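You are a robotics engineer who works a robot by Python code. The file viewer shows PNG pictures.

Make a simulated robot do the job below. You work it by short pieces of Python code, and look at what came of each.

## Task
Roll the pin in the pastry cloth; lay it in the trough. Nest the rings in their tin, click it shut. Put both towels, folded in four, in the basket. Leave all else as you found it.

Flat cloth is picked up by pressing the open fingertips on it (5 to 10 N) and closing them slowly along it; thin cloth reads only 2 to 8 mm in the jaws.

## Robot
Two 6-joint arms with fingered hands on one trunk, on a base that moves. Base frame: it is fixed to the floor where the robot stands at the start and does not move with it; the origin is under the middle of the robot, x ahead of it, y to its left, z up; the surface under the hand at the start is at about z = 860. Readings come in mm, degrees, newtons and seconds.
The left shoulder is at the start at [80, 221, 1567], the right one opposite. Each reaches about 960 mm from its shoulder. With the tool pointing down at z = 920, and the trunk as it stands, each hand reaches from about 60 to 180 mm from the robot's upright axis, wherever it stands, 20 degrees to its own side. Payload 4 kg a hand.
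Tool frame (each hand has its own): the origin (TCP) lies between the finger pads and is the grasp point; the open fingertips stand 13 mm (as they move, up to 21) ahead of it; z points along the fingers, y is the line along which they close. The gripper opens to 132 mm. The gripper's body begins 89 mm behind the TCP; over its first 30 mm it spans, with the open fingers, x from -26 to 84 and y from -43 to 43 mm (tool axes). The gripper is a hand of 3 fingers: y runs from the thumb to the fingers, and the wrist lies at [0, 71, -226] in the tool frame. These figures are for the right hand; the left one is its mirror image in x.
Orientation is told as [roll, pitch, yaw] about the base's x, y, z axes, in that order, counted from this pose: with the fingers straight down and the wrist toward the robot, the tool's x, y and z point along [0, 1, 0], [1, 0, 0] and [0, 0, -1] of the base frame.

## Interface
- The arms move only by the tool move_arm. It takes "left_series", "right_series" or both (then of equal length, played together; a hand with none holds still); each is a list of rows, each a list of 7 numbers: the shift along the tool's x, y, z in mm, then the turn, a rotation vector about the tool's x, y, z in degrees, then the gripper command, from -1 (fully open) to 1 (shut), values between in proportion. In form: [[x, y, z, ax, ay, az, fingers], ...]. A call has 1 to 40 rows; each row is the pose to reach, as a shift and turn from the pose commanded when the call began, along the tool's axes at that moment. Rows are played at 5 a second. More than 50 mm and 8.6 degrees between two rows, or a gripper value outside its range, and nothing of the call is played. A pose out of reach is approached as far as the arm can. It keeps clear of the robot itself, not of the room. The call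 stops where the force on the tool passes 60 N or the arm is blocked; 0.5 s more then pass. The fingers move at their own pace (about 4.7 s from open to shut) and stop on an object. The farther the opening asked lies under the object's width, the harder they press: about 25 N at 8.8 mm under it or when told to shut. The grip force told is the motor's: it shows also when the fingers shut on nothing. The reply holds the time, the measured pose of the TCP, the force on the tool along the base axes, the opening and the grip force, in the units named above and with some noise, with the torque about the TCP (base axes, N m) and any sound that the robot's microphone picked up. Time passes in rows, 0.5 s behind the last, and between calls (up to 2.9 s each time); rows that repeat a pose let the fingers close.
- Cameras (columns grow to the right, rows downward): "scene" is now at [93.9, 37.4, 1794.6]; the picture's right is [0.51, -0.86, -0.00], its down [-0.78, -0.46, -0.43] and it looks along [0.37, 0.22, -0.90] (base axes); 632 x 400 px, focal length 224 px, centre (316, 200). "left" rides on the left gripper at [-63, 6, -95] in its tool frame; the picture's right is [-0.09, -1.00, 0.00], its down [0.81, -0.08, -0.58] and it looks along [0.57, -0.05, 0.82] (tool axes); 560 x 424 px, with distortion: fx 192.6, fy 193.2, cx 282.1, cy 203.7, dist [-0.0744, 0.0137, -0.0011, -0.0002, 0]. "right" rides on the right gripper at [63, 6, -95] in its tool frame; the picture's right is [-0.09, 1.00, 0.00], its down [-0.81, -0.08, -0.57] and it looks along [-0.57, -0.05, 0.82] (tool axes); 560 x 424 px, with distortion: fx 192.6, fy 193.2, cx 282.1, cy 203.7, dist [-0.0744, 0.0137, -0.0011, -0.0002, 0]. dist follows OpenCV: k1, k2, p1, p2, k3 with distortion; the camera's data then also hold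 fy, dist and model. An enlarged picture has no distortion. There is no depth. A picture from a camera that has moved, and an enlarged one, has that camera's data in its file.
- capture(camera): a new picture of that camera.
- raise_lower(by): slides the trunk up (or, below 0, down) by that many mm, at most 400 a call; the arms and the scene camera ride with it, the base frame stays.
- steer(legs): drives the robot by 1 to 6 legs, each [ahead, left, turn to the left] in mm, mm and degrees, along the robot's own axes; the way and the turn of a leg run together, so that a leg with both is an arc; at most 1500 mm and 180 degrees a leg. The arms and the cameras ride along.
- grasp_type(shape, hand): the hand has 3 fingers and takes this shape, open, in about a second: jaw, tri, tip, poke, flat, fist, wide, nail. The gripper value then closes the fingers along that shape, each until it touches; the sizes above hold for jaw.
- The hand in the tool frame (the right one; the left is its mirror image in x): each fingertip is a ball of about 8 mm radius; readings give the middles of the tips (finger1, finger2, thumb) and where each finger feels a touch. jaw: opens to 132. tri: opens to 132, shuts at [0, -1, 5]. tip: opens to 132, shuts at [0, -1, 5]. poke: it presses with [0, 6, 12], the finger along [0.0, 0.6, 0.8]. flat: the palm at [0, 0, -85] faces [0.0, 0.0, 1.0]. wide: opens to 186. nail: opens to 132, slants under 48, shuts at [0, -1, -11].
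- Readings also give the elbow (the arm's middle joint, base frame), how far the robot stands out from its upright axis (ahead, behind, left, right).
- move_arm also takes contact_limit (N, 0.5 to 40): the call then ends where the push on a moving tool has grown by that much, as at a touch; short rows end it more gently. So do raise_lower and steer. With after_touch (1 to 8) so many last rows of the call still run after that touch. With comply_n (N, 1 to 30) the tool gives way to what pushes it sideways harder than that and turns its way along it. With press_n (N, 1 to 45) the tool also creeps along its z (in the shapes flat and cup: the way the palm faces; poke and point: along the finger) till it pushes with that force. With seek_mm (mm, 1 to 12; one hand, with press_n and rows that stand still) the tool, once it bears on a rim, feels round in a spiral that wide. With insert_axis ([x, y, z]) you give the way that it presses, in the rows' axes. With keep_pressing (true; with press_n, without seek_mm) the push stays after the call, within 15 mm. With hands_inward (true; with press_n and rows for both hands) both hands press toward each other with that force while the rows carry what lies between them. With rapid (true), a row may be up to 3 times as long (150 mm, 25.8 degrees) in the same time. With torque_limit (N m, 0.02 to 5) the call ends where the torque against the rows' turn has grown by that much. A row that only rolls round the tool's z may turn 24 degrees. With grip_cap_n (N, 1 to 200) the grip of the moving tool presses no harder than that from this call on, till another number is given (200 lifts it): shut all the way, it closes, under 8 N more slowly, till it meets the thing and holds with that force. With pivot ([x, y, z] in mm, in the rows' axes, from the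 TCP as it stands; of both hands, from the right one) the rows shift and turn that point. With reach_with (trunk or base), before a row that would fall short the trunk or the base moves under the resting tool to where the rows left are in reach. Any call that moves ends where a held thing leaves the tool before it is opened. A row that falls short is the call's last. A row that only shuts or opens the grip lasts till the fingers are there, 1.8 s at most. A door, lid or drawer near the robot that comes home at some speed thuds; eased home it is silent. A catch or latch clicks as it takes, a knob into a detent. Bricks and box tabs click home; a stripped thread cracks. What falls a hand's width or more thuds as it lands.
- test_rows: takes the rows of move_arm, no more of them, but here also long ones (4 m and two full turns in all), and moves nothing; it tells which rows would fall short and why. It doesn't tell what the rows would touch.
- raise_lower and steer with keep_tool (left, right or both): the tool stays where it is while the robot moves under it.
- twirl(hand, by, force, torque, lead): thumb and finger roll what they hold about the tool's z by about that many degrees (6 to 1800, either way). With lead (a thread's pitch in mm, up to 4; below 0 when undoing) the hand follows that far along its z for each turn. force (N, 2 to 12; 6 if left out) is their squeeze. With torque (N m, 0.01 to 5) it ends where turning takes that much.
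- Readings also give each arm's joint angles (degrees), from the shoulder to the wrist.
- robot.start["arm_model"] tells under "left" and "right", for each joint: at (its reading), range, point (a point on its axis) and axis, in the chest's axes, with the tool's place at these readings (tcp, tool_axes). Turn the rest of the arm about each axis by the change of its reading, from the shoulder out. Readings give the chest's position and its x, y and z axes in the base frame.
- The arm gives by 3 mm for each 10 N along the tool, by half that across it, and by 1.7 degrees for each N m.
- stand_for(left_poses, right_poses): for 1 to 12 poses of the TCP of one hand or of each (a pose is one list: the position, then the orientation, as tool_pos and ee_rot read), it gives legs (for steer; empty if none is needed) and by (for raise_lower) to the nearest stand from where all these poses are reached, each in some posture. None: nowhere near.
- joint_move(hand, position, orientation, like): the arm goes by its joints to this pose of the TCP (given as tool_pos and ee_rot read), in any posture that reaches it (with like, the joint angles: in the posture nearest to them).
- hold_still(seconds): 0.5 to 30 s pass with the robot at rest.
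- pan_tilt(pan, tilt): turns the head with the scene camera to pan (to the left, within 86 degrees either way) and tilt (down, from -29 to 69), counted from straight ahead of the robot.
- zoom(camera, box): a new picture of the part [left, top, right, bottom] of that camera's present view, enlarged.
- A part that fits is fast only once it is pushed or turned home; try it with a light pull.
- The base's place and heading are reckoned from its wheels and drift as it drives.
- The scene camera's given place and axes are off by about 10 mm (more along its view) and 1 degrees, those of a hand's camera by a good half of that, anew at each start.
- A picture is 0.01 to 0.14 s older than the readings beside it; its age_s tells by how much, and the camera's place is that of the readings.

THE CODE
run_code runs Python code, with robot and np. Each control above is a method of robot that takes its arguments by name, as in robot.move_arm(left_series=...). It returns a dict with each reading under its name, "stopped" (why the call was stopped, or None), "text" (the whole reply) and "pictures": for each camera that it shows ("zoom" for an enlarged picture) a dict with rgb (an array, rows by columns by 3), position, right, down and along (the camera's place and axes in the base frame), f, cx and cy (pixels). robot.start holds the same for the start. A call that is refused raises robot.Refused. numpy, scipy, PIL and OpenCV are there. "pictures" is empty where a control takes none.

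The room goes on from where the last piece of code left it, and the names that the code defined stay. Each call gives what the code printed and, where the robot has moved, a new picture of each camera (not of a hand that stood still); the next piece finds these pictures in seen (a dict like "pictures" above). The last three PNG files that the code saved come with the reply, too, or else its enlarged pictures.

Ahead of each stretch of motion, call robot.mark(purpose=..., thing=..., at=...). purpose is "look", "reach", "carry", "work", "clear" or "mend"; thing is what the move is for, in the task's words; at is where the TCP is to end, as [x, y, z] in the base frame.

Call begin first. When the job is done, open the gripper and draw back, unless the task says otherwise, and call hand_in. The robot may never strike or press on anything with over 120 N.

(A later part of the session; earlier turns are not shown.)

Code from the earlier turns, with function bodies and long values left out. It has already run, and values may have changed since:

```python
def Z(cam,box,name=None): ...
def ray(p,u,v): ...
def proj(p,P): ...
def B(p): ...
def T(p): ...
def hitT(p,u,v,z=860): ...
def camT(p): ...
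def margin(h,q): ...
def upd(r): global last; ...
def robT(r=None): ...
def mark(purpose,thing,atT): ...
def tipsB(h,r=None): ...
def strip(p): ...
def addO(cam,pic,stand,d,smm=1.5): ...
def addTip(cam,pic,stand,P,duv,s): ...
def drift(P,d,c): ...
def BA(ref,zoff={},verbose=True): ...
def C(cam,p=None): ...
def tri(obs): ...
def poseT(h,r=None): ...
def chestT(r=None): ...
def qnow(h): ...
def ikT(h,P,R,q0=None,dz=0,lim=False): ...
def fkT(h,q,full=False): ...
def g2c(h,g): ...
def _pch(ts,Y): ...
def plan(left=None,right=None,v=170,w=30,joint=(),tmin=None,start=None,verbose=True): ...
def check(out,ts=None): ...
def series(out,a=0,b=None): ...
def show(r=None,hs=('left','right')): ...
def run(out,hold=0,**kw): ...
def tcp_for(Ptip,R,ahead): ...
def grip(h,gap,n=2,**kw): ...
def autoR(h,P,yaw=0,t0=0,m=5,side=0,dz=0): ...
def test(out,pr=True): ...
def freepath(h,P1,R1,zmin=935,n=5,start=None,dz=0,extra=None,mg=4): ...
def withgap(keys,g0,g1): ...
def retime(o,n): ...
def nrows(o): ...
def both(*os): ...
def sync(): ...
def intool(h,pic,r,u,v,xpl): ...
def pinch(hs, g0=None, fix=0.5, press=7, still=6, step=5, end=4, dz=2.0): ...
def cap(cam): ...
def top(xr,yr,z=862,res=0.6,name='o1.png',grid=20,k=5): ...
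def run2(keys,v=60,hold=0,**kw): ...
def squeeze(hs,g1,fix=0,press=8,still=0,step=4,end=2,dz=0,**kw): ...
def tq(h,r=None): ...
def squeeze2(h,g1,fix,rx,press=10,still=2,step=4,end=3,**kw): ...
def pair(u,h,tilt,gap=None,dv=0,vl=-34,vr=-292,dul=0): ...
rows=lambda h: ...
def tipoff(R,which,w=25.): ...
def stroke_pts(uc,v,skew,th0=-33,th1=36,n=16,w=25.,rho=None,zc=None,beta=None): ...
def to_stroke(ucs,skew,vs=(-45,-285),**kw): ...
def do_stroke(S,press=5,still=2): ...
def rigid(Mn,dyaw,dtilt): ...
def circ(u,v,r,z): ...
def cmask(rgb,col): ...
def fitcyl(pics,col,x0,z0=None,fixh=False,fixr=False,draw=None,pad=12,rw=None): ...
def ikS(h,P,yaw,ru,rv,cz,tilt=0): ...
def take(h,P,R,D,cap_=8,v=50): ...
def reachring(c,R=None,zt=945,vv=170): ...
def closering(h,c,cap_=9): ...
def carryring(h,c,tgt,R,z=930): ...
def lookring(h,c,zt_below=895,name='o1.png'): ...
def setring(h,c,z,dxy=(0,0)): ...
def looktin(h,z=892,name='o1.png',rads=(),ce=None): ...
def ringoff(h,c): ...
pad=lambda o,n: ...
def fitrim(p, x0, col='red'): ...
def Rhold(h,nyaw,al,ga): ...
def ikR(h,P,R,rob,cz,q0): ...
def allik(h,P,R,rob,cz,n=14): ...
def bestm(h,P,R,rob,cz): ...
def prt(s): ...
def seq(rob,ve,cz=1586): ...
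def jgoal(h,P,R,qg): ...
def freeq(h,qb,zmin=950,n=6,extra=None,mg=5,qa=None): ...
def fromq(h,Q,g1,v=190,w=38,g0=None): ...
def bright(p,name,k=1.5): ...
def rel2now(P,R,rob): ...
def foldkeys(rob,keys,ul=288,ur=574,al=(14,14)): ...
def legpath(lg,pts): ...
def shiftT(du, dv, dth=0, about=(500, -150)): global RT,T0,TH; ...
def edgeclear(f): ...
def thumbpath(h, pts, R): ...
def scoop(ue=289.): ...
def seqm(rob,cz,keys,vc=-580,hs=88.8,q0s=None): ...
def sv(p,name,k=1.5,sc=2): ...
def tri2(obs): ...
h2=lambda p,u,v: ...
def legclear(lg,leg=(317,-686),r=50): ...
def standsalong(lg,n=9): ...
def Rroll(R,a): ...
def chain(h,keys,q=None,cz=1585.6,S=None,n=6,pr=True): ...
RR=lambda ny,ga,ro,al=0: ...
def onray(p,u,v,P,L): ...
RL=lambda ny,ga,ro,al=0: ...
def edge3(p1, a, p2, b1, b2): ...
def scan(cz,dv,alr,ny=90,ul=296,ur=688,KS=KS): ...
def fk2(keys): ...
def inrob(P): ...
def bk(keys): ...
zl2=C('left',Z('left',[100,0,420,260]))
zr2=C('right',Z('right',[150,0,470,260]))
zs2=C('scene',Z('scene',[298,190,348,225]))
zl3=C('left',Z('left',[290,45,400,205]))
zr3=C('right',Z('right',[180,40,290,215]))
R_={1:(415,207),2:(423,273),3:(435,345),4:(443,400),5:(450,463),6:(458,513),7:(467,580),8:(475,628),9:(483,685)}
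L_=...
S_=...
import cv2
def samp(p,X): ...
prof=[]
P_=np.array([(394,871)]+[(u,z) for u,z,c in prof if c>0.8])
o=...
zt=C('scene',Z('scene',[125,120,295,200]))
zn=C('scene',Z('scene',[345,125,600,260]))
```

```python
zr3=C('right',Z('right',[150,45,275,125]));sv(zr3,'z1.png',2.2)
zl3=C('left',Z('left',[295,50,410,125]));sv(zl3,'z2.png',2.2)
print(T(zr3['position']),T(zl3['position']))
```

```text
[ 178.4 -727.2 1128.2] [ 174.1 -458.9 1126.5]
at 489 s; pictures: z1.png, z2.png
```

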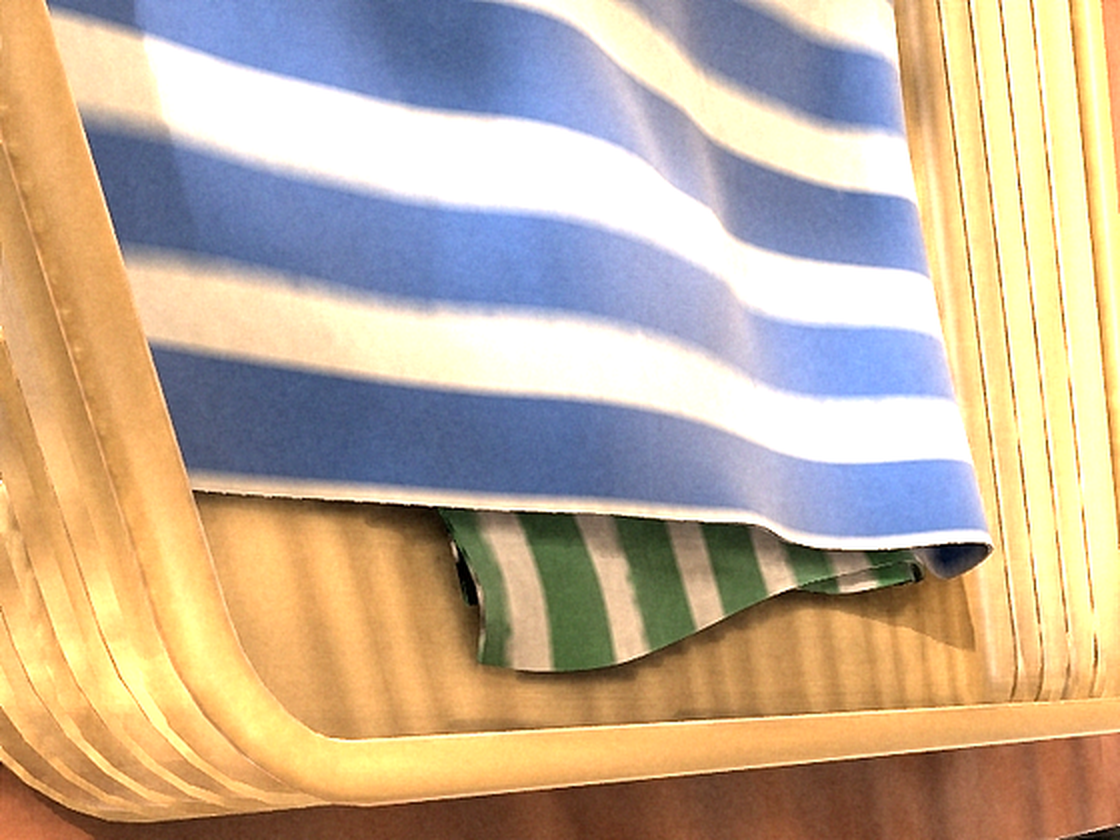

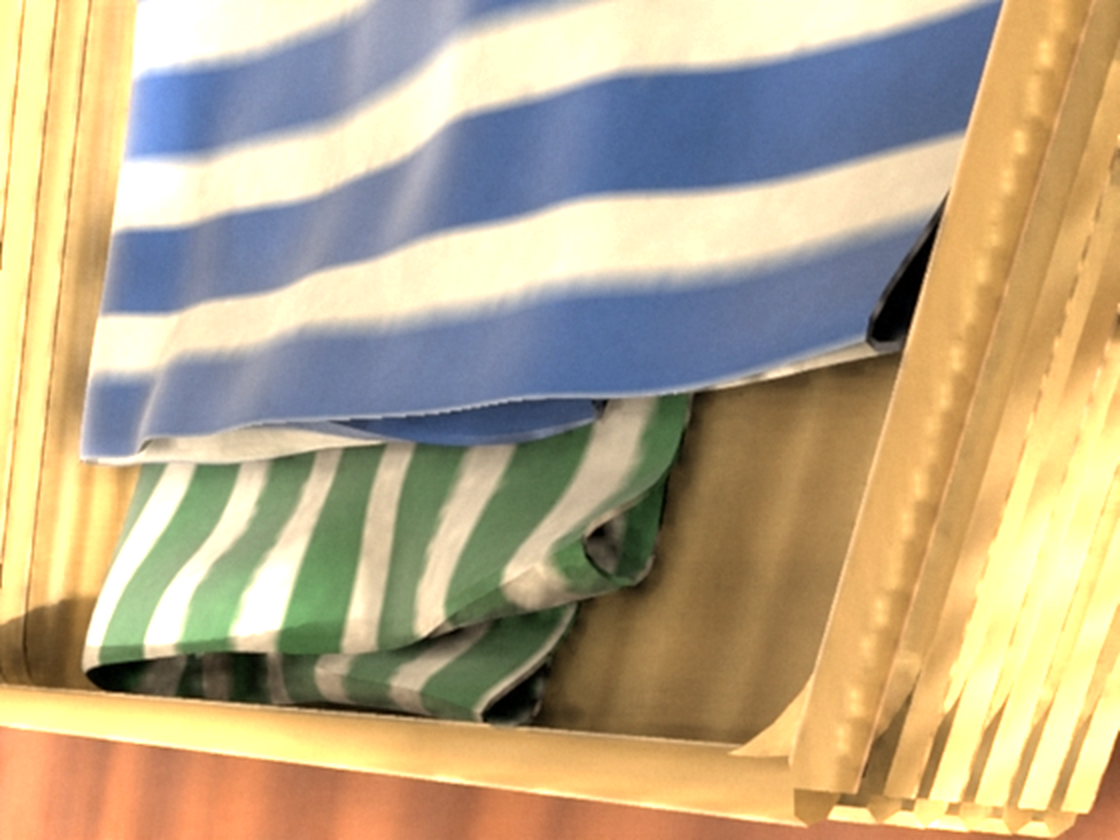

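```python
print('lower end',[hitT(zl3,597/2,412/2,z).round() for z in(878,885,892)])
zs5=C('scene',Z('scene',[292,195,322,220]));sv(zs5,'z3.png',1.7)
print('upper end',[hitT(zl3,872/2,335/2,z).round() for z in(872,878,885)])
pr=cap('right');Pt,Rt=poseT('right')
for g,px in((0,(176,236)),(28,(146,243)),(44,(133,248)),(56,(126,252)),(100,(106,262))):
    o_,d=ray(camT(pr),*px);o_=Rt.T@(o_-Pt);d=Rt.T@d
    print(g,'thumb knuckle',[(o_+d*(x-o_[0])/d[0]).round()[1:] for x in(9,11)],'tip y',-(g/2+8.5))
for g,px in((0,(370,198)),(28,(404,200)),(44,(420,203)),(100,(455,210))):
    o_,d=ray(camT(pr),*px);o_=Rt.T@(o_-Pt);d=Rt.T@d
    print(g,'finger knuckle',(o_+d*(23-o_[0])/d[0]).round()[1:])
S=tuple(robT());print(S)
for ny,ga in[(-90,5),(-75,5),(-60,6),(-45,8)]:
    for cz in(1585,1540):
        q,e=ikR('left',(412,-526,880),Rhold('left',ny,0,ga),S,cz,np.array([0,25,50,20,-95,-60.]));print(ny,ga,cz,round(e),round(margin('left',q)),q.round())
for ny,ga in[(-45,80),(-60,80),(-60,60),(-75,70)]:
    q,e=ikR('left',(400,-536,1335),Rhold('left',ny,0,ga),S,1585,np.array([0,0,120,20,-95,-30.]));print(ny,ga,round(e),round(margin('left',q)),q.round())
```

```text
lower end [array([ 451., -516.,  878.]), array([ 443., -514.,  885.]), array([ 435., -513.,  892.])]
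upper end [array([ 403., -522.,  872.]), array([ 398., -521.,  878.]), array([ 391., -519.,  885.])]
0 thumb knuckle [array([-39., -42.]), array([-37., -44.])] tip y -8.5
28 thumb knuckle [array([-51., -45.]), array([-49., -47.])] tip y -22.5
44 thumb knuckle [array([-55., -48.]), array([-53., -50.])] tip y -30.5
56 thumb knuckle [array([-57., -50.]), array([-54., -52.])] tip y -36.5
100 thumb knuckle [array([-62., -54.]), array([-60., -56.])] tip y -58.5
0 finger knuckle [ 36. -45.]
28 finger knuckle [ 46. -48.]
44 finger knuckle [ 50. -50.]
100 finger knuckle [ 59. -55.]
(np.float64(-163.28803796674958), np.float64(-590.2164305699346), np.float64(0.75))
-90 5 1585 0 20 [-23.  38.  22. -33. -78. -55.]
-90 5 1540 0 24 [-23.  29.  46. -32. -91. -63.]
-75 5 1585 13 7 [-23.  45.   9. -28. -78. -42.]
-75 5 1540 0 19 [-23.  32.  41. -27. -96. -50.]
-60 6 1585 10 -12 [-21.  54. -10. -21. -72. -28.]
-60 6 1540 0 16 [-21.  34.  38. -21. -99. -38.]
-45 8 1585 9 -11 [-20.  54.  -9. -13. -74. -19.]
-45 8 1540 0 13 [ -20.   34.   39.  -13. -102.  -25.]
-45 80 0 11 [  -4.    6.  131.   26. -104.  -28.]
-60 80 0 5 [   2.   12.  124.   37. -110.  -41.]
-60 60 0 -16 [  -4.   22.  122.   22. -131.  -40.]
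-75 70 0 -9 [   1.   22.  115.   36. -124.  -53.]
at 489 s; pictures: z3.png
```

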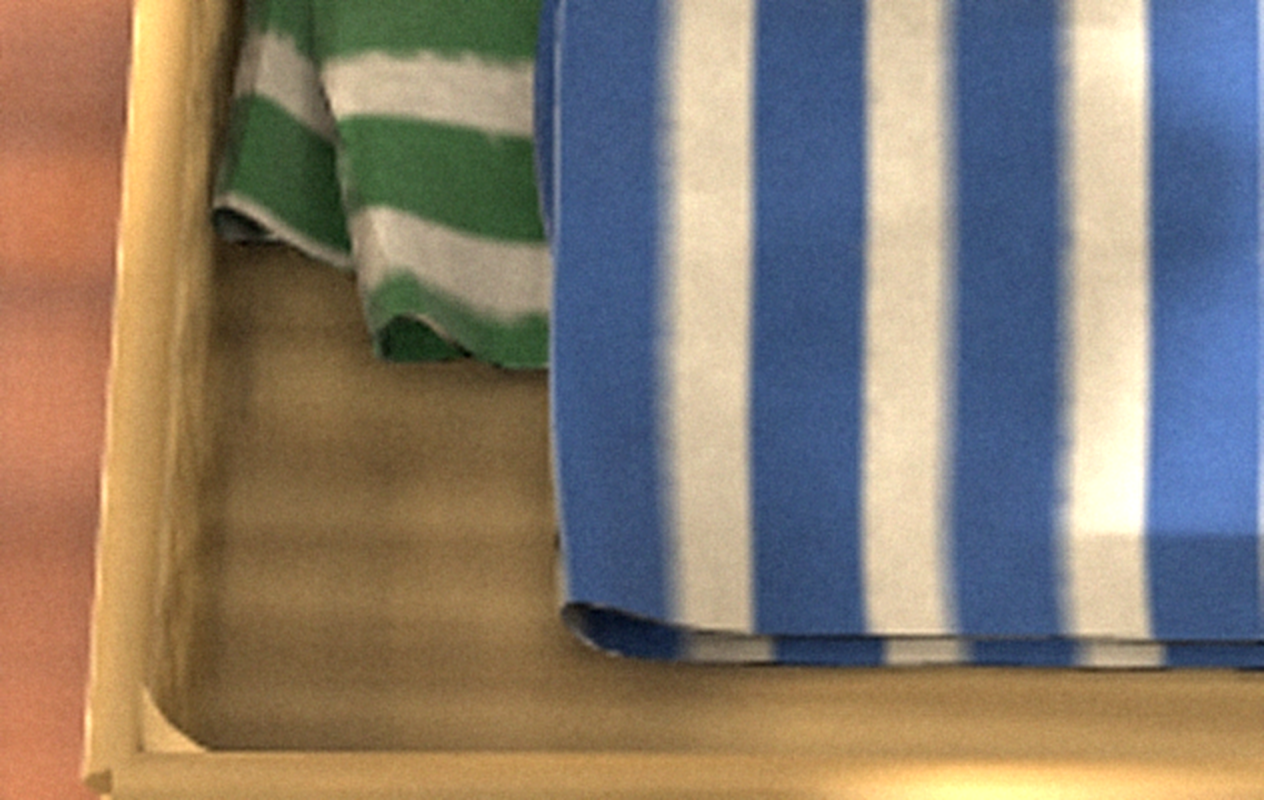

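```python
print('tip',tri2([h2(zl3,871,333),h2(zs5,563,608)]))
print('top b1',tri2([h2(zl3,935,215),h2(zs5,675,628)]))
print('green tube',tri2([h2(zl3,585,535),h2(zs5,385,318)]),tri2([h2(zl3,645,575),h2(zs5,385,360)]))
for a in[(800,365),(700,388),(600,400),(500,402)]:
    print('edge',a,edge3(zl3,a,zs5,(560,590),(548,300)).round(1))
print('wall',[edge3(zl3,a,zs5,(140,700),(165,100)).round(1) for a in[(500,728),(700,742)]])
print('floor',tri2([h2(zl3,540,715),h2(zs5,250,240)]))
```

```text
tip (array([ 391.3, -517.3,  887.4]), [[-6.8, 6.6], [5.3, 4.6]])
top b1 (array([ 391.8, -532.7,  880.4]), [[-5.3, 4.9], [3.6, 3.6]])
green tube (array([ 435.9, -491.7,  890.8]), [[-8.3, 11.4], [11.7, 6.4]]) (array([ 439.9, -489. ,  871. ]), [[-5.6, 7.4], [7.9, 4.2]])
edge (800, 365) [ 397.3 -515.2  890.9]
edge (700, 388) [ 414.9 -514.   891.5]
edge (600, 400) [ 429.9 -513.1  896.9]
edge (500, 402) [ 441.8 -512.5  906.9]
wall [array([ 372.8, -463.5,  952.7]), array([ 343.7, -463.6,  947.6])]
floor (array([ 464. , -466.6,  864.8]), [[-3.3, 5.5], [6.7, 2.5]])
at 489 s; pictures: none, as the robot has not moved
```

```python
def thk(p,g,ny,ga):
    R=Rhold('left',ny,0,ga);return (np.array(p,float)-R@np.array([0,-(g/2+8.5),4.0]),R,g)
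k1=thk((406,-502,918),30,-70,7);print(k1[0])
mark('mend','blue towel',k1[0])
r=upd(robot.raise_lower(by=-38))
ks=withgap(freepath('left',k1[0]+[0,0,45],Rhold('left',-66,0,12),zmin=990,n=4),100,32)+[k1]
print([k[0].round() for k in ks])
o=plan(left=ks,v=[150,150,150,150,80],w=34)
if test(o): r=run(o)
zl2=C('left',Z('left',[150,60,420,290]));sv(zl2,'z1.png',1.9)
zs5=C('scene',Z('scene',[285,185,330,222]));sv(zs5,'z3.png',1.7)
```

```text
[ 413.8 -523.5  924.8]
[array([ 312., -438., 1023.]), array([ 348., -467., 1006.]), array([ 382., -495.,  990.]), array([ 414., -523.,  970.]), array([ 414., -523.,  925.])]
left rows 19 keys [4, 8, 12, 16, 19] min margin 3.1 at 15 [ -19.    22.6   72.8  -19.8 -111.9  -49.6] ikerr 0.0 max dq 7 end q [ -21.5   29.3   53.   -25.  -104.   -50.5] zmin 925 wrist umax 428 zmin 1157
  left T [ 414.3 -524.8  924.9] z-axis [  4. -12. -99.] F [-0.2  1.1  0. ] gap 30.4 grip 0.1 q [ -21.9   28.4   54.9  -24.9 -104.9  -50.8]
  t 494.6 chest z 1547.8 stopped None {"left joints allow a turn about the tool's z of": [120.0, -230.0]}
at 495 s; pictures: scene, right, left, z1.png, z3.png
```

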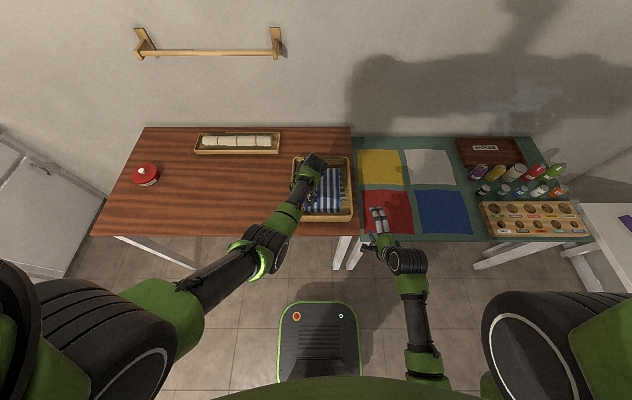

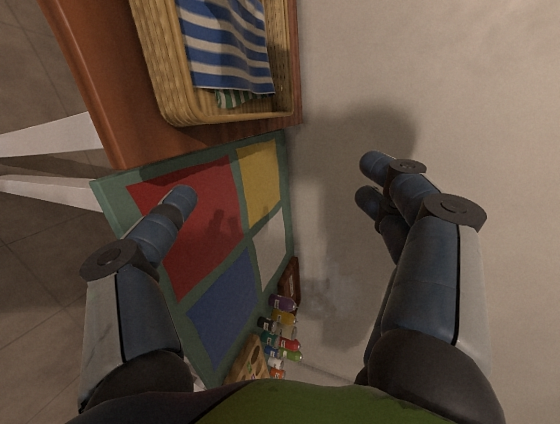

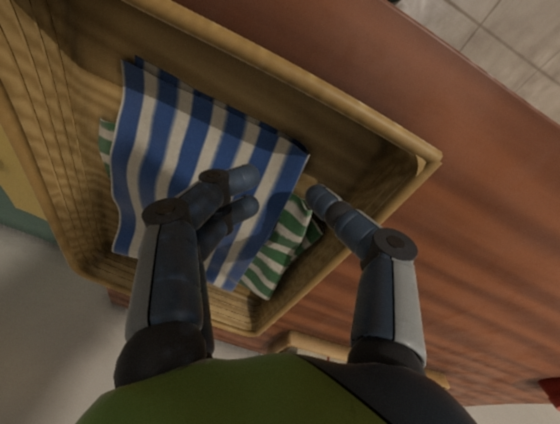

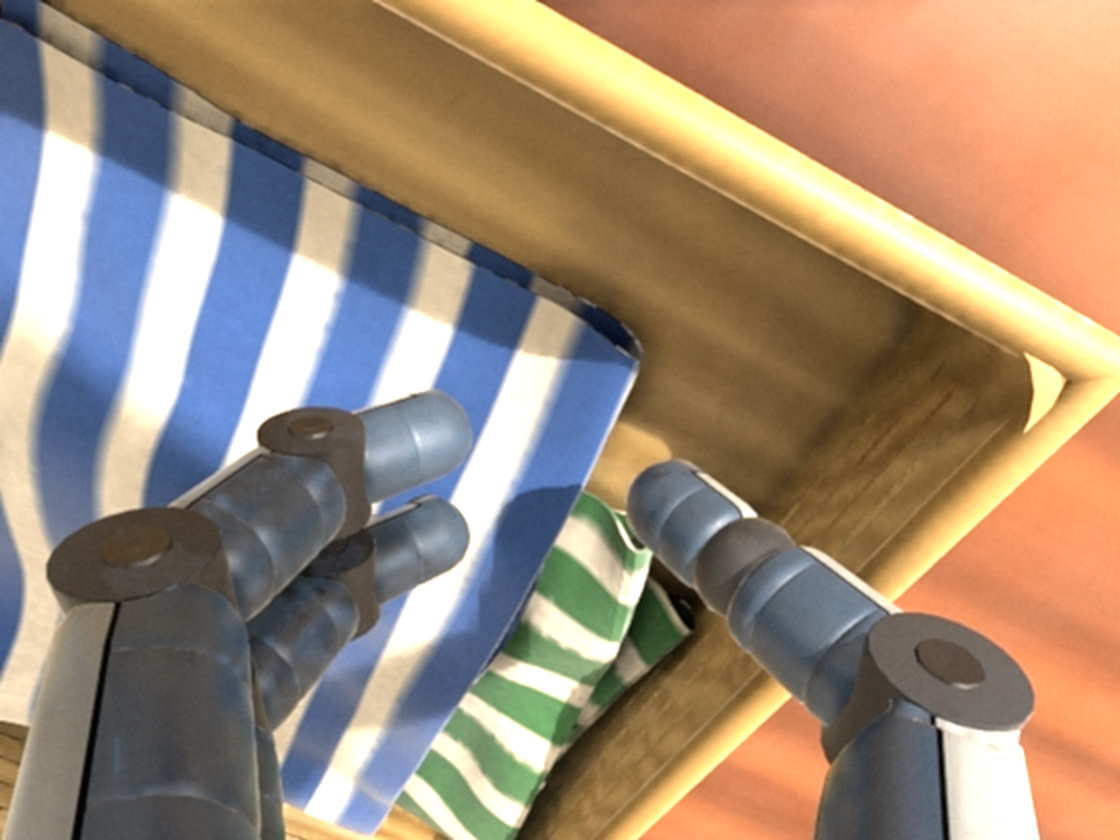

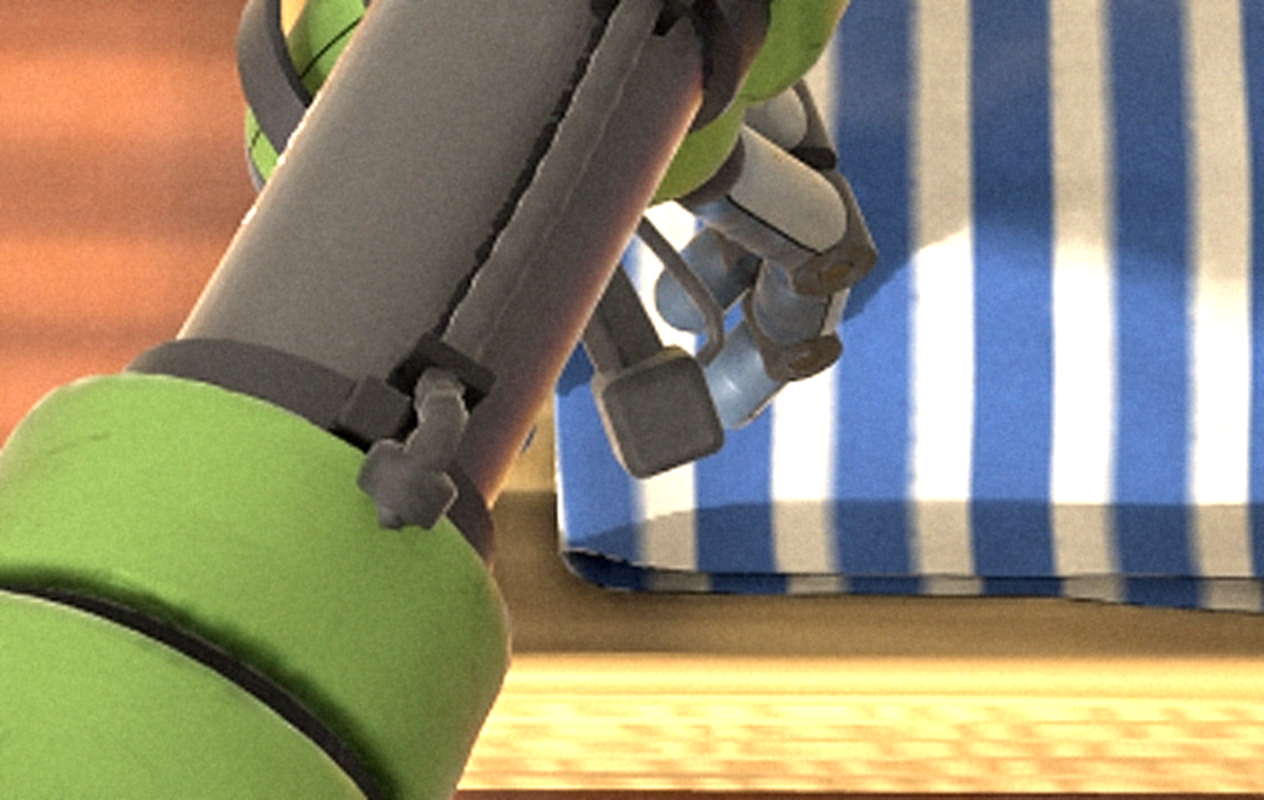

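```python
print('tip',tri2([h2(zl2,640,358),h2(zl3,871,333)]),tri2([h2(zl2,640,358),h2(zs5,563,551)]))
print('b1',tri2([h2(zl2,585,322),h2(zs5,640,567)]),'second layer',tri2([h2(zl2,580,297),h2(zs5,642,590)]))
print('edge',[hitT(zl2,u/2,v/2,887).round(1) for u,v in[(620,408),(585,485)]])
print('rim inner',[hitT(zl2,u/2,v/2,z).round(1) for u,v in[(1066,382),(870,588),(740,705)] for z in(925,929)])
print('floor edge',[hitT(zl2,u/2,v/2,865).round(1) for u,v in[(830,435),(905,325)]])
print([T(t).round(1) for t in tipsB('left')])
```

```text
tip (array([ 394.3, -518.7,  883.4]), [[-1.3, -3.0], [-4.6, 4.6]]) (array([ 398. , -515.6,  876.2]), [[0.9, 1.6], [1.7, 1.1]])
b1 (array([ 397.4, -531. ,  871. ]), [[0.3, 0.2], [0.4, 0.1]]) second layer (array([ 393.6, -532.9,  867.9]), [[3.3, 1.6], [4.1, 0.0]])
edge [array([ 406.3, -516.5,  887. ]), array([ 428.3, -514.4,  887. ])]
rim inner [array([ 356.4, -466.9,  925. ]), array([ 356.1, -469.8,  929. ]), array([ 401.2, -465.1,  925. ]), array([ 399.2, -468.1,  929. ]), array([ 440.6, -467. ,  925. ]), array([ 437., -470.,  929.])]
floor edge [array([ 396.6, -461.1,  865. ]), array([ 366.2, -464. ,  865. ])]
[array([ 410.7, -551.2,  923. ]), array([ 433.4, -542.7,  923.3]), array([ 406. , -502.7,  918.6])]
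at 495 s; pictures: none, as the robot has not moved
```

```python
ks=[thk((408,-506.5,891),30,-70,5),thk((410,-511,875.5),30,-70,5),thk((413,-521,875),22,-70,7),thk((415,-528,877),12,-70,13),thk((416,-531,880),0,-70,18)]
mark('mend','blue towel',ks[-1][0])
o=plan(left=ks,v=[50,30,22,22,22],w=16)
if test(o): r=run(o,hold=3);print(r['left_fingertips'])
zl2=C('left',Z('left',[190,100,380,260]));sv(zl2,'z1.png',2.2)
zs5=C('scene',Z('scene',[285,185,330,222]));sv(zs5,'z3.png',1.7)
```

```text
left rows 13 keys [3, 6, 8, 10, 13] min margin 11.8 at 1 [ -21.8   29.9   51.1  -25.1 -103.2  -50. ] ikerr 0.0 max dq 6 end q [-19.1  26.6  51.5 -16.9 -92.2 -50.1] zmin 881 wrist umax 435 zmin 1112
  left T [ 418.5 -536.9  886.7] z-axis [ 11. -29. -95.] F [-0.1  0.6  0.4] gap 6.1 grip 25.4 q [-19.3  25.7  53.4 -16.9 -92.9 -49.7]
  t 498.7 chest z 1547.8 stopped None {'left_mean force': [-0.03, 0.09, 0.35], 'right_mean force': [-0.64, -0.61, 0.61], "left joints allow a turn about the tool's z of": [110.0, -230.0]}
[[-11.8, 7.7, 2.7], [12.2, 2.6, 2.3], [0.3, -1.5, -1.5]]
at 499 s; pictures: scene, left, z1.png, z3.png
```

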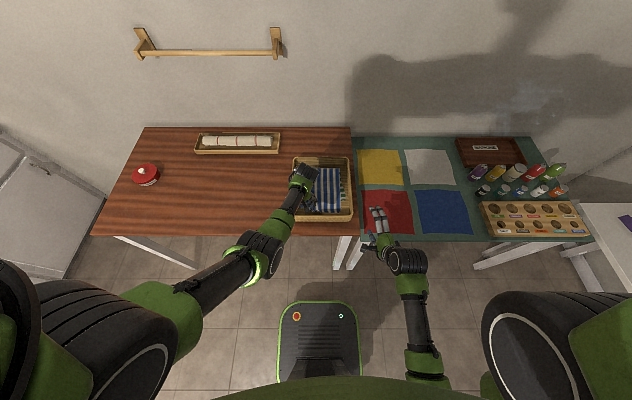

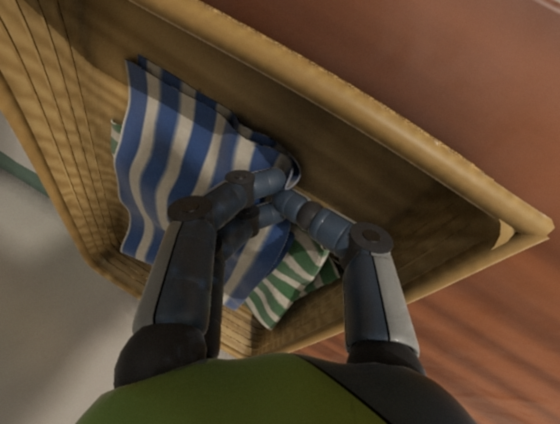

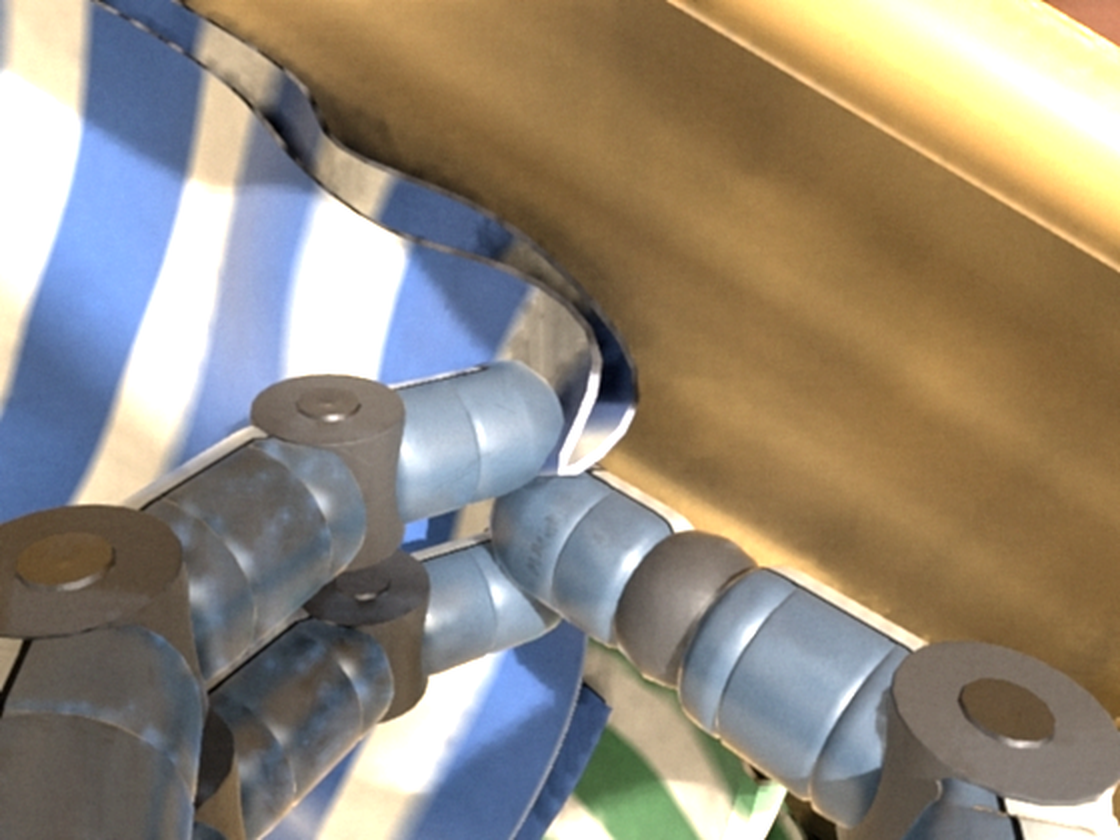

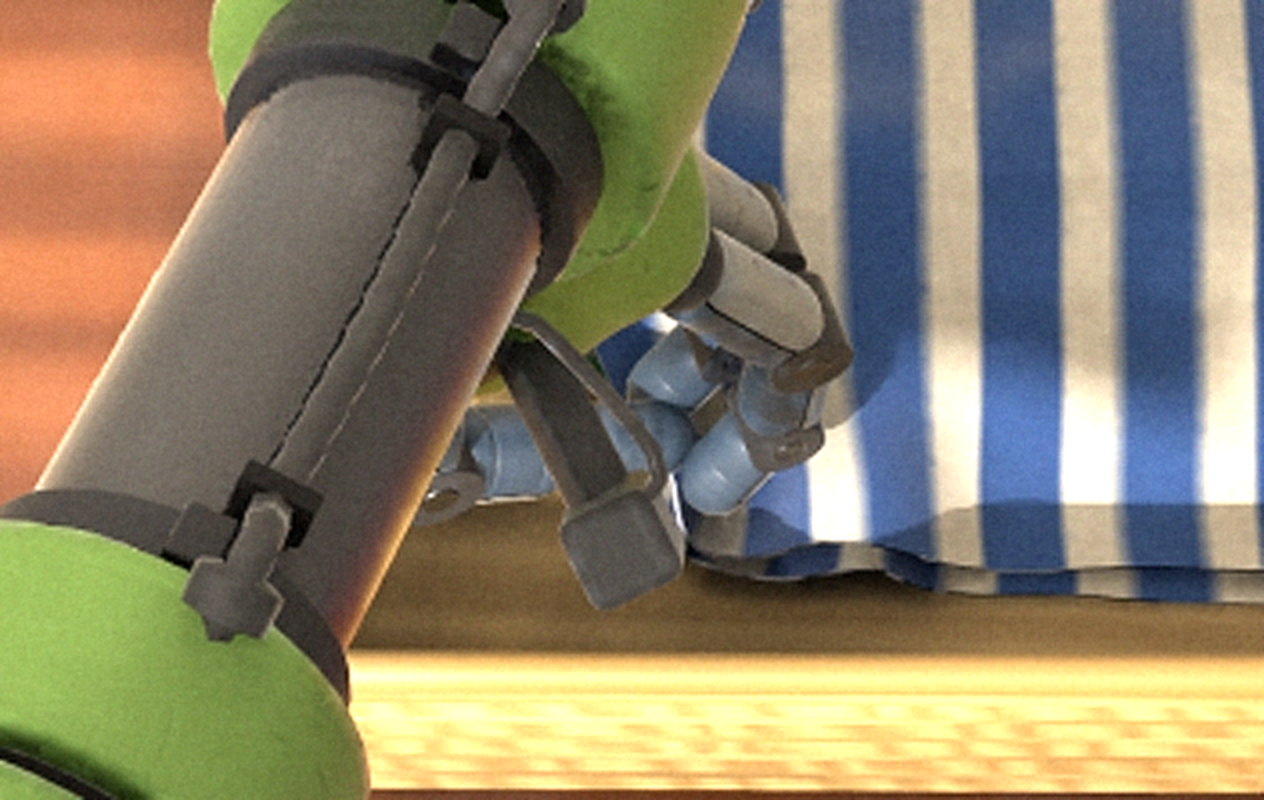

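```python
mark('mend','blue towel',(470,-535,1060))
o=plan(left=[((424,-537,935),Rhold('left',-68,0,24),None),((445,-536,1000),Rhold('left',-62,0,38),None),((480,-535,1065),Rhold('left',-55,0,55),None)],v=[60,90,90],w=26)
if test(o): r=run(o,hold=2)
zl2=C('left',Z('left',[190,100,380,260]));sv(zl2,'z1.png',2.0)
zs5=C('scene',Z('scene',[290,150,355,215]));sv(zs5,'z3.png',1.5)
```

```text
left rows 14 keys [5, 9, 14] min margin 14.6 at 8 [ -12.9   19.2   77.6   -4.6 -100.4  -52. ] ikerr 0.0 max dq 4 end q [ -6.4  16.6  88.4  11.5 -95.  -47.2] zmin 887 wrist umax 417 zmin 1123
  left T [ 480.3 -535.4 1064.4] z-axis [ 47. -67. -58.] F [-0.9  1.5  0. ] gap 5.8 grip 25.0 q [ -6.9  16.4  89.1  10.9 -95.5 -46.8]
  t 501.9 chest z 1547.8 stopped None {'left_mean force': [-1.32, 0.75, -0.14], 'right_mean force': [-0.63, -0.62, 0.57], "left joints allow a turn about the tool's z of": [110.0, -230.0]}
at 503 s; pictures: scene, left, z1.png, z3.png
```

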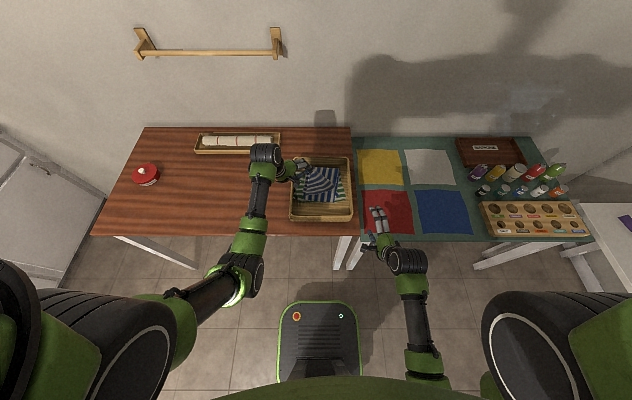

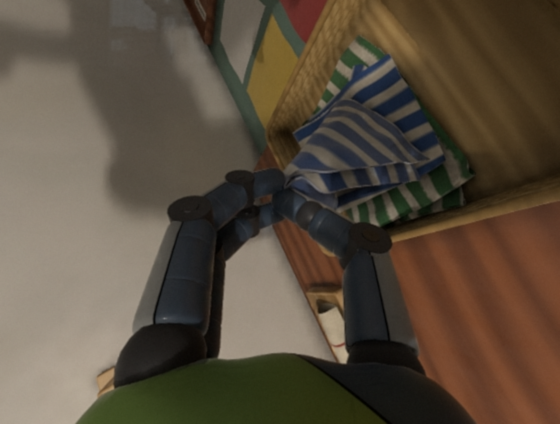

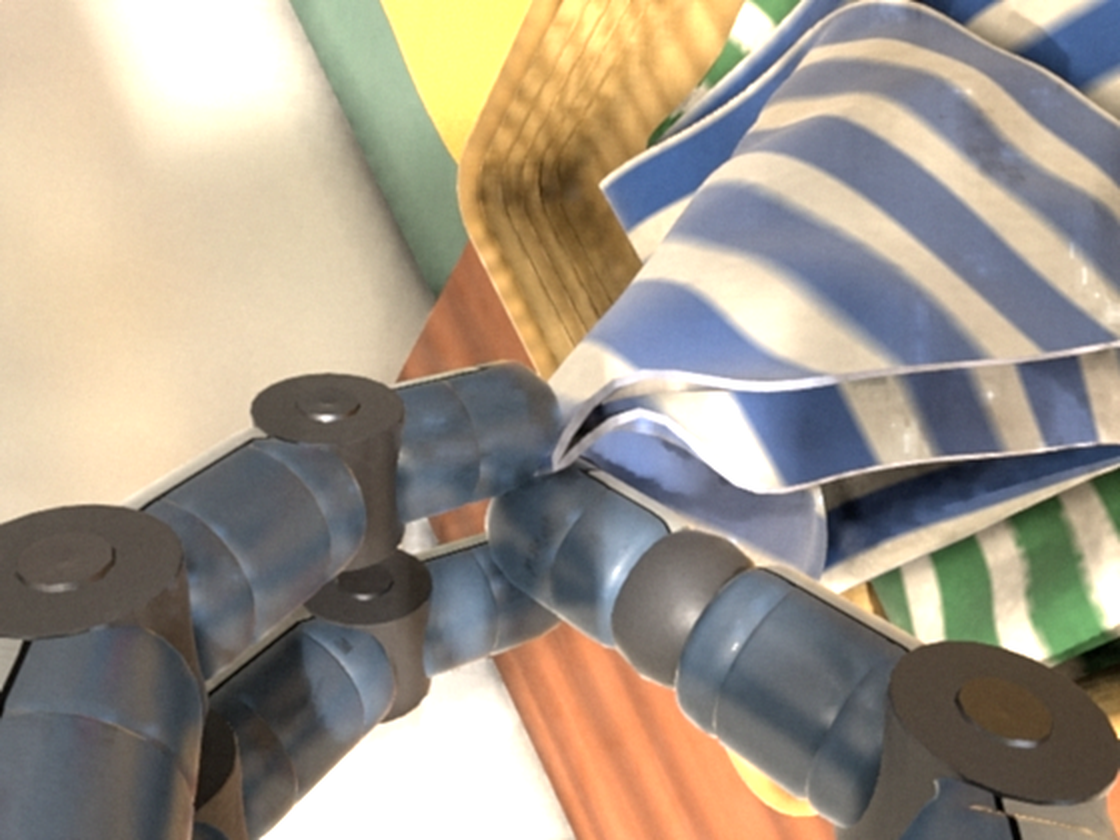

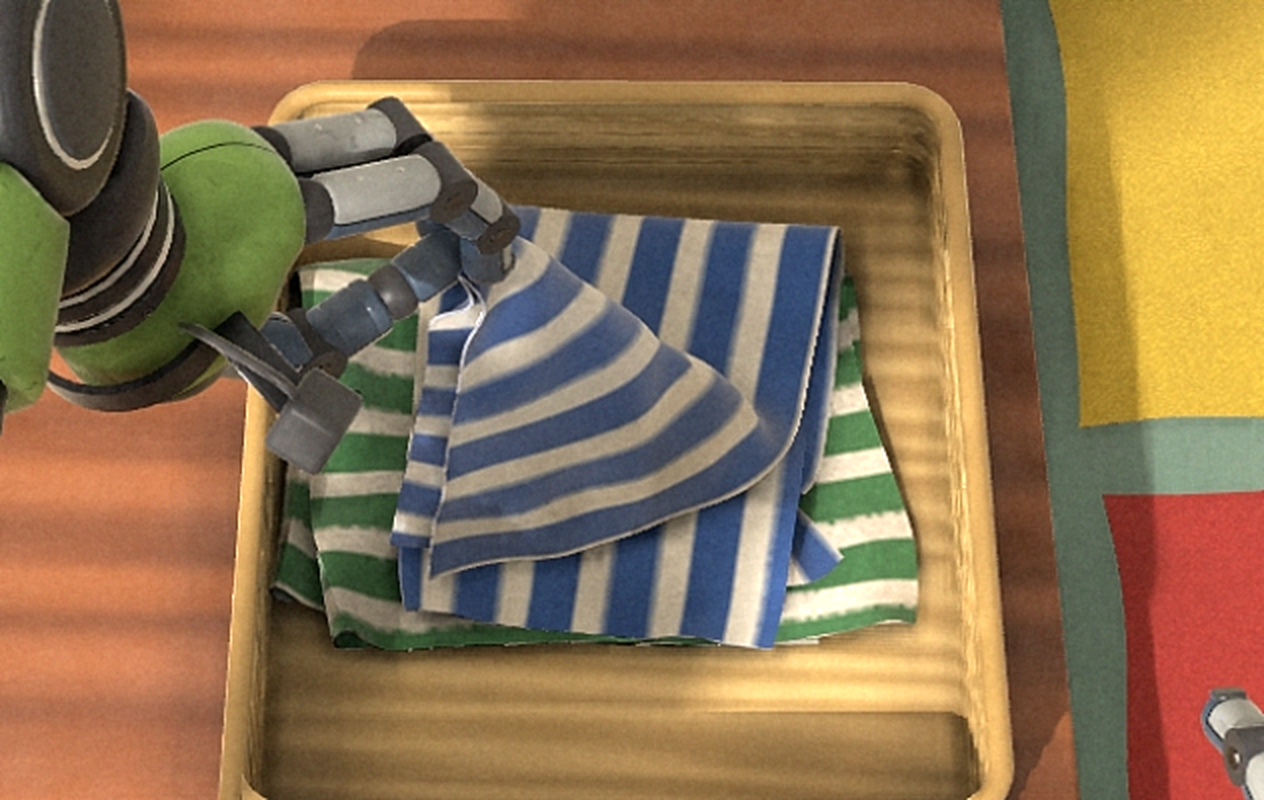

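```python
print('B',tri2([h2(zs5,433,575),(C('left'),430,160)]))
chain('left',[((480,-615,1165),Rhold('left',-35,0,68)),((470,-540,1200),Rhold('left',-40,0,75))],cz=1547.8)
chain('right',[((300,-720,1050),RR(8,72,45)),((335,-655,1060),RR(5,75,90)),((465,-635,1030),RR(0,75,90)),((470,-660,1150),RR(15,78,40)),((470,-660,1200),RR(20,78,0))],cz=1547.8);
```

```text
B (array([ 461.4, -521.9,  891.1]), [[-0.6, 0.3], [-0.4, -0.2]])
[ 480. -615. 1165.] err 0 m 20 [-19.  12. 105.   8. -90. -14.]
[ 470. -540. 1200.] err 0 m 24 [ -7.   8. 113.  19. -91. -29.]
[ 300. -720. 1050.] err 0 m 22 [ -4. -30. 120.  36. -56.  12.]
[ 335. -655. 1060.] err 0 m 29 [-18. -25. 109.  76. -28.  19.]
[ 465. -635. 1030.] err 0 m 41 [-17.  -4.  87.  78. -23.  17.]
[ 470. -660. 1150.] err 0 m 36 [ -8.  -2. 111.  31. -70.  16.]
[ 470. -660. 1200.] err 0 m 29 [-12.   2. 118.   4. -83.  -6.]
at 503 s; pictures: none, as the robot has not moved
```

```python
mark('mend','blue towel',(345,-660,1075))
o=plan(left=[((488,-565,1130),Rhold('left',-46,0,62),None),((490,-615,1190),Rhold('left',-33,0,69),None)],
       right=[((300,-725,1055),RR(8,72,45),75),((345,-660,1075),RR(5,75,90),50)],v=90,w=28)
if test(o): r=run(o,hold=4)
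zs5=C('scene',Z('scene',[290,140,365,220]));sv(zs5,'z3.png',1.5)
zr2=C('right',Z('right',[170,40,410,260]));sv(zr2,'z2.png',1.9)
```

```text
left rows 17 keys [8, 17] min margin 19.3 at 5 [ -8.3  15.9  93.9  12.4 -95.7 -39.8] ikerr 0.0 max dq 3 end q [-19.9  14.4 106.2   6.7 -92.4 -11.7] zmin 1064 wrist umax 398 zmin 1253
right rows 17 keys [8, 17] min margin 21.9 at 1 [  0.7 -32.1 125.1   9.2 -65.9  -9.5] ikerr 0.0 max dq 5 end q [-15.  -23.9 110.8  72.8 -31.3  23. ] zmin 1041 wrist umax 134 zmin 1133
  left T [ 489.5 -615.1 1190.1] z-axis [ 78. -51. -36.] F [-1.3  1.7  0.8] gap 5.4 grip 24.9 q [-20.2  14.1 107.    6.7 -92.7 -11.4]
  right T [ 344.8 -660.1 1075.4] z-axis [ 96.   9. -26.] F [-1.3  0.1  0.8] gap 49.9 grip 0.0 q [-14.6 -24.6 111.3  73.7 -31.7  21.9]
  t 508.4 chest z 1547.8 stopped None {'left_mean force': [-2.13, 1.09, 0.65], 'right_mean force': [-0.77, -0.39, 0.59], "left joints allow a turn about the tool's z of": [150.0, -190.0], "right joints allow a turn about the tool's z of": [50.0, -290.0]}
at 509 s; pictures: scene, right, left, z3.png, z2.png
```

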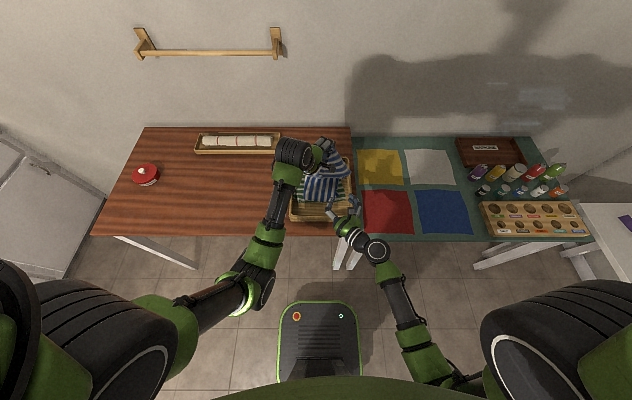

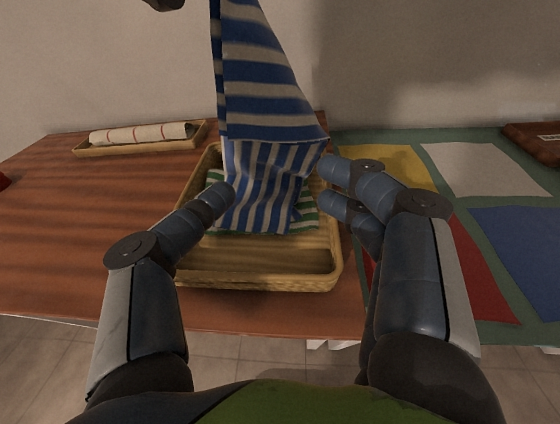

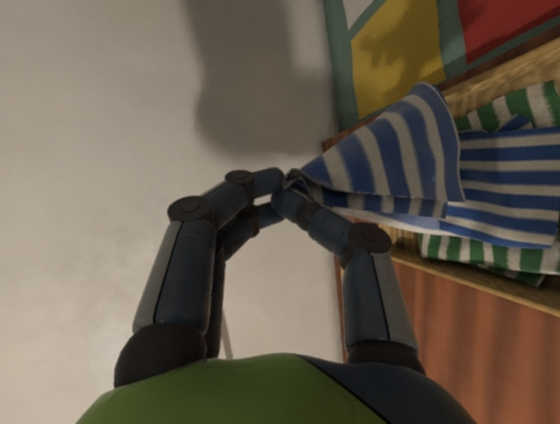

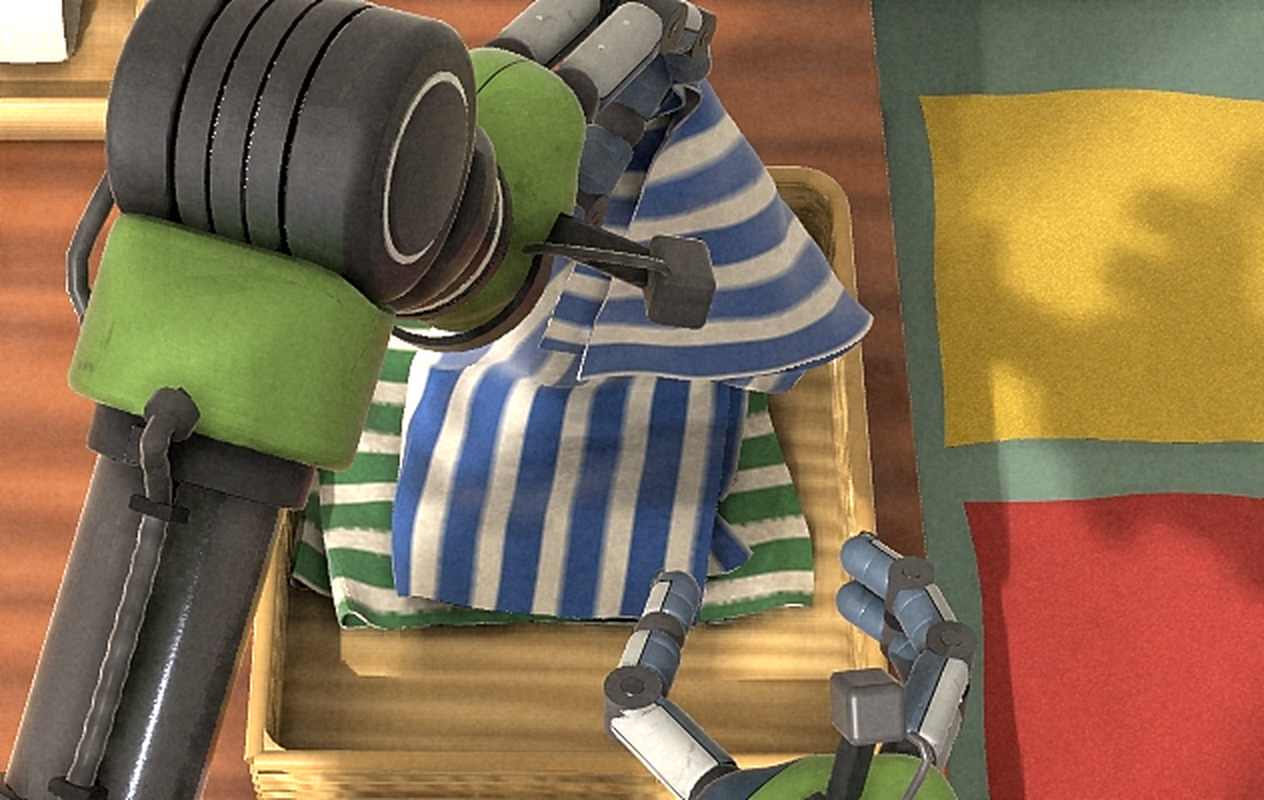

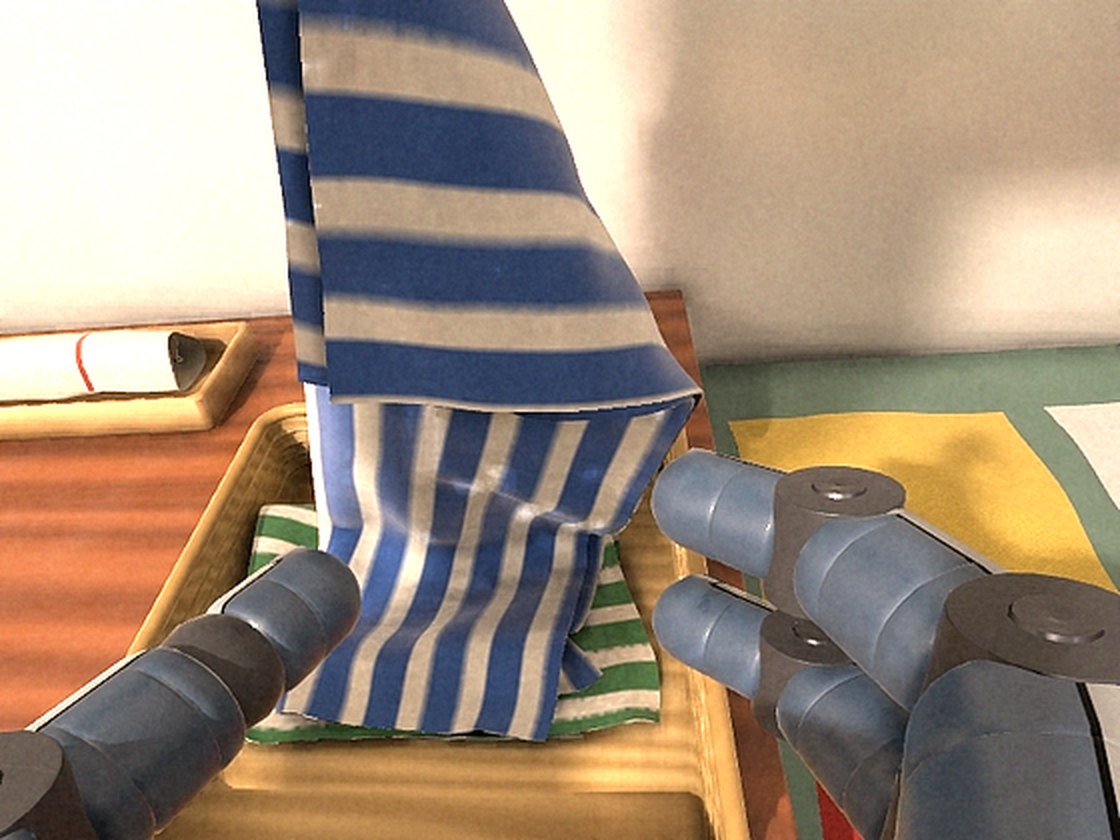

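```python
pl=C('left')
print('B',tri2([h2(zs5,580,378),h2(zr2,331,401),(pl,464,201)]))
print('D',tri2([h2(zs5,543,347),h2(zr2,298,381),(pl,445,220)]))
print('R',tri2([h2(zs5,872,320),h2(zr2,700,397),(pl,424,84)]))
print('hemB1',tri2([h2(zs5,588,346),h2(zr2,325,342)]))
for a in[(463,185),(460,160),(457,130),(447,105)]:
    o_,d=ray(camT(pl),*a);print(a,(o_+d*(1030-o_[2])/d[2]).round())
```

```text
B (array([ 460.8, -593.8, 1044.6]), [[0.8, 0.6], [1.5, -0.5], [0.0, 1.9]])
D (array([ 476.3, -577.8, 1043.6]), [[-0.6, 0.8], [1.1, -0.9], [-0.0, 0.2]])
R (array([ 508.8, -716.5, 1011.3]), [[-0.8, 5.8], [-1.1, -0.5], [-5.0, 0.1]])
hemB1 (array([ 464.1, -595.7, 1062.3]), [[-0.3, 0.3], [0.4, -0.4]])
(463, 185) [ 468. -607. 1030.]
(460, 160) [ 469. -629. 1030.]
(457, 130) [ 469. -655. 1030.]
(447, 105) [ 475. -679. 1030.]
at 509 s; pictures: none, as the robot has not moved
```

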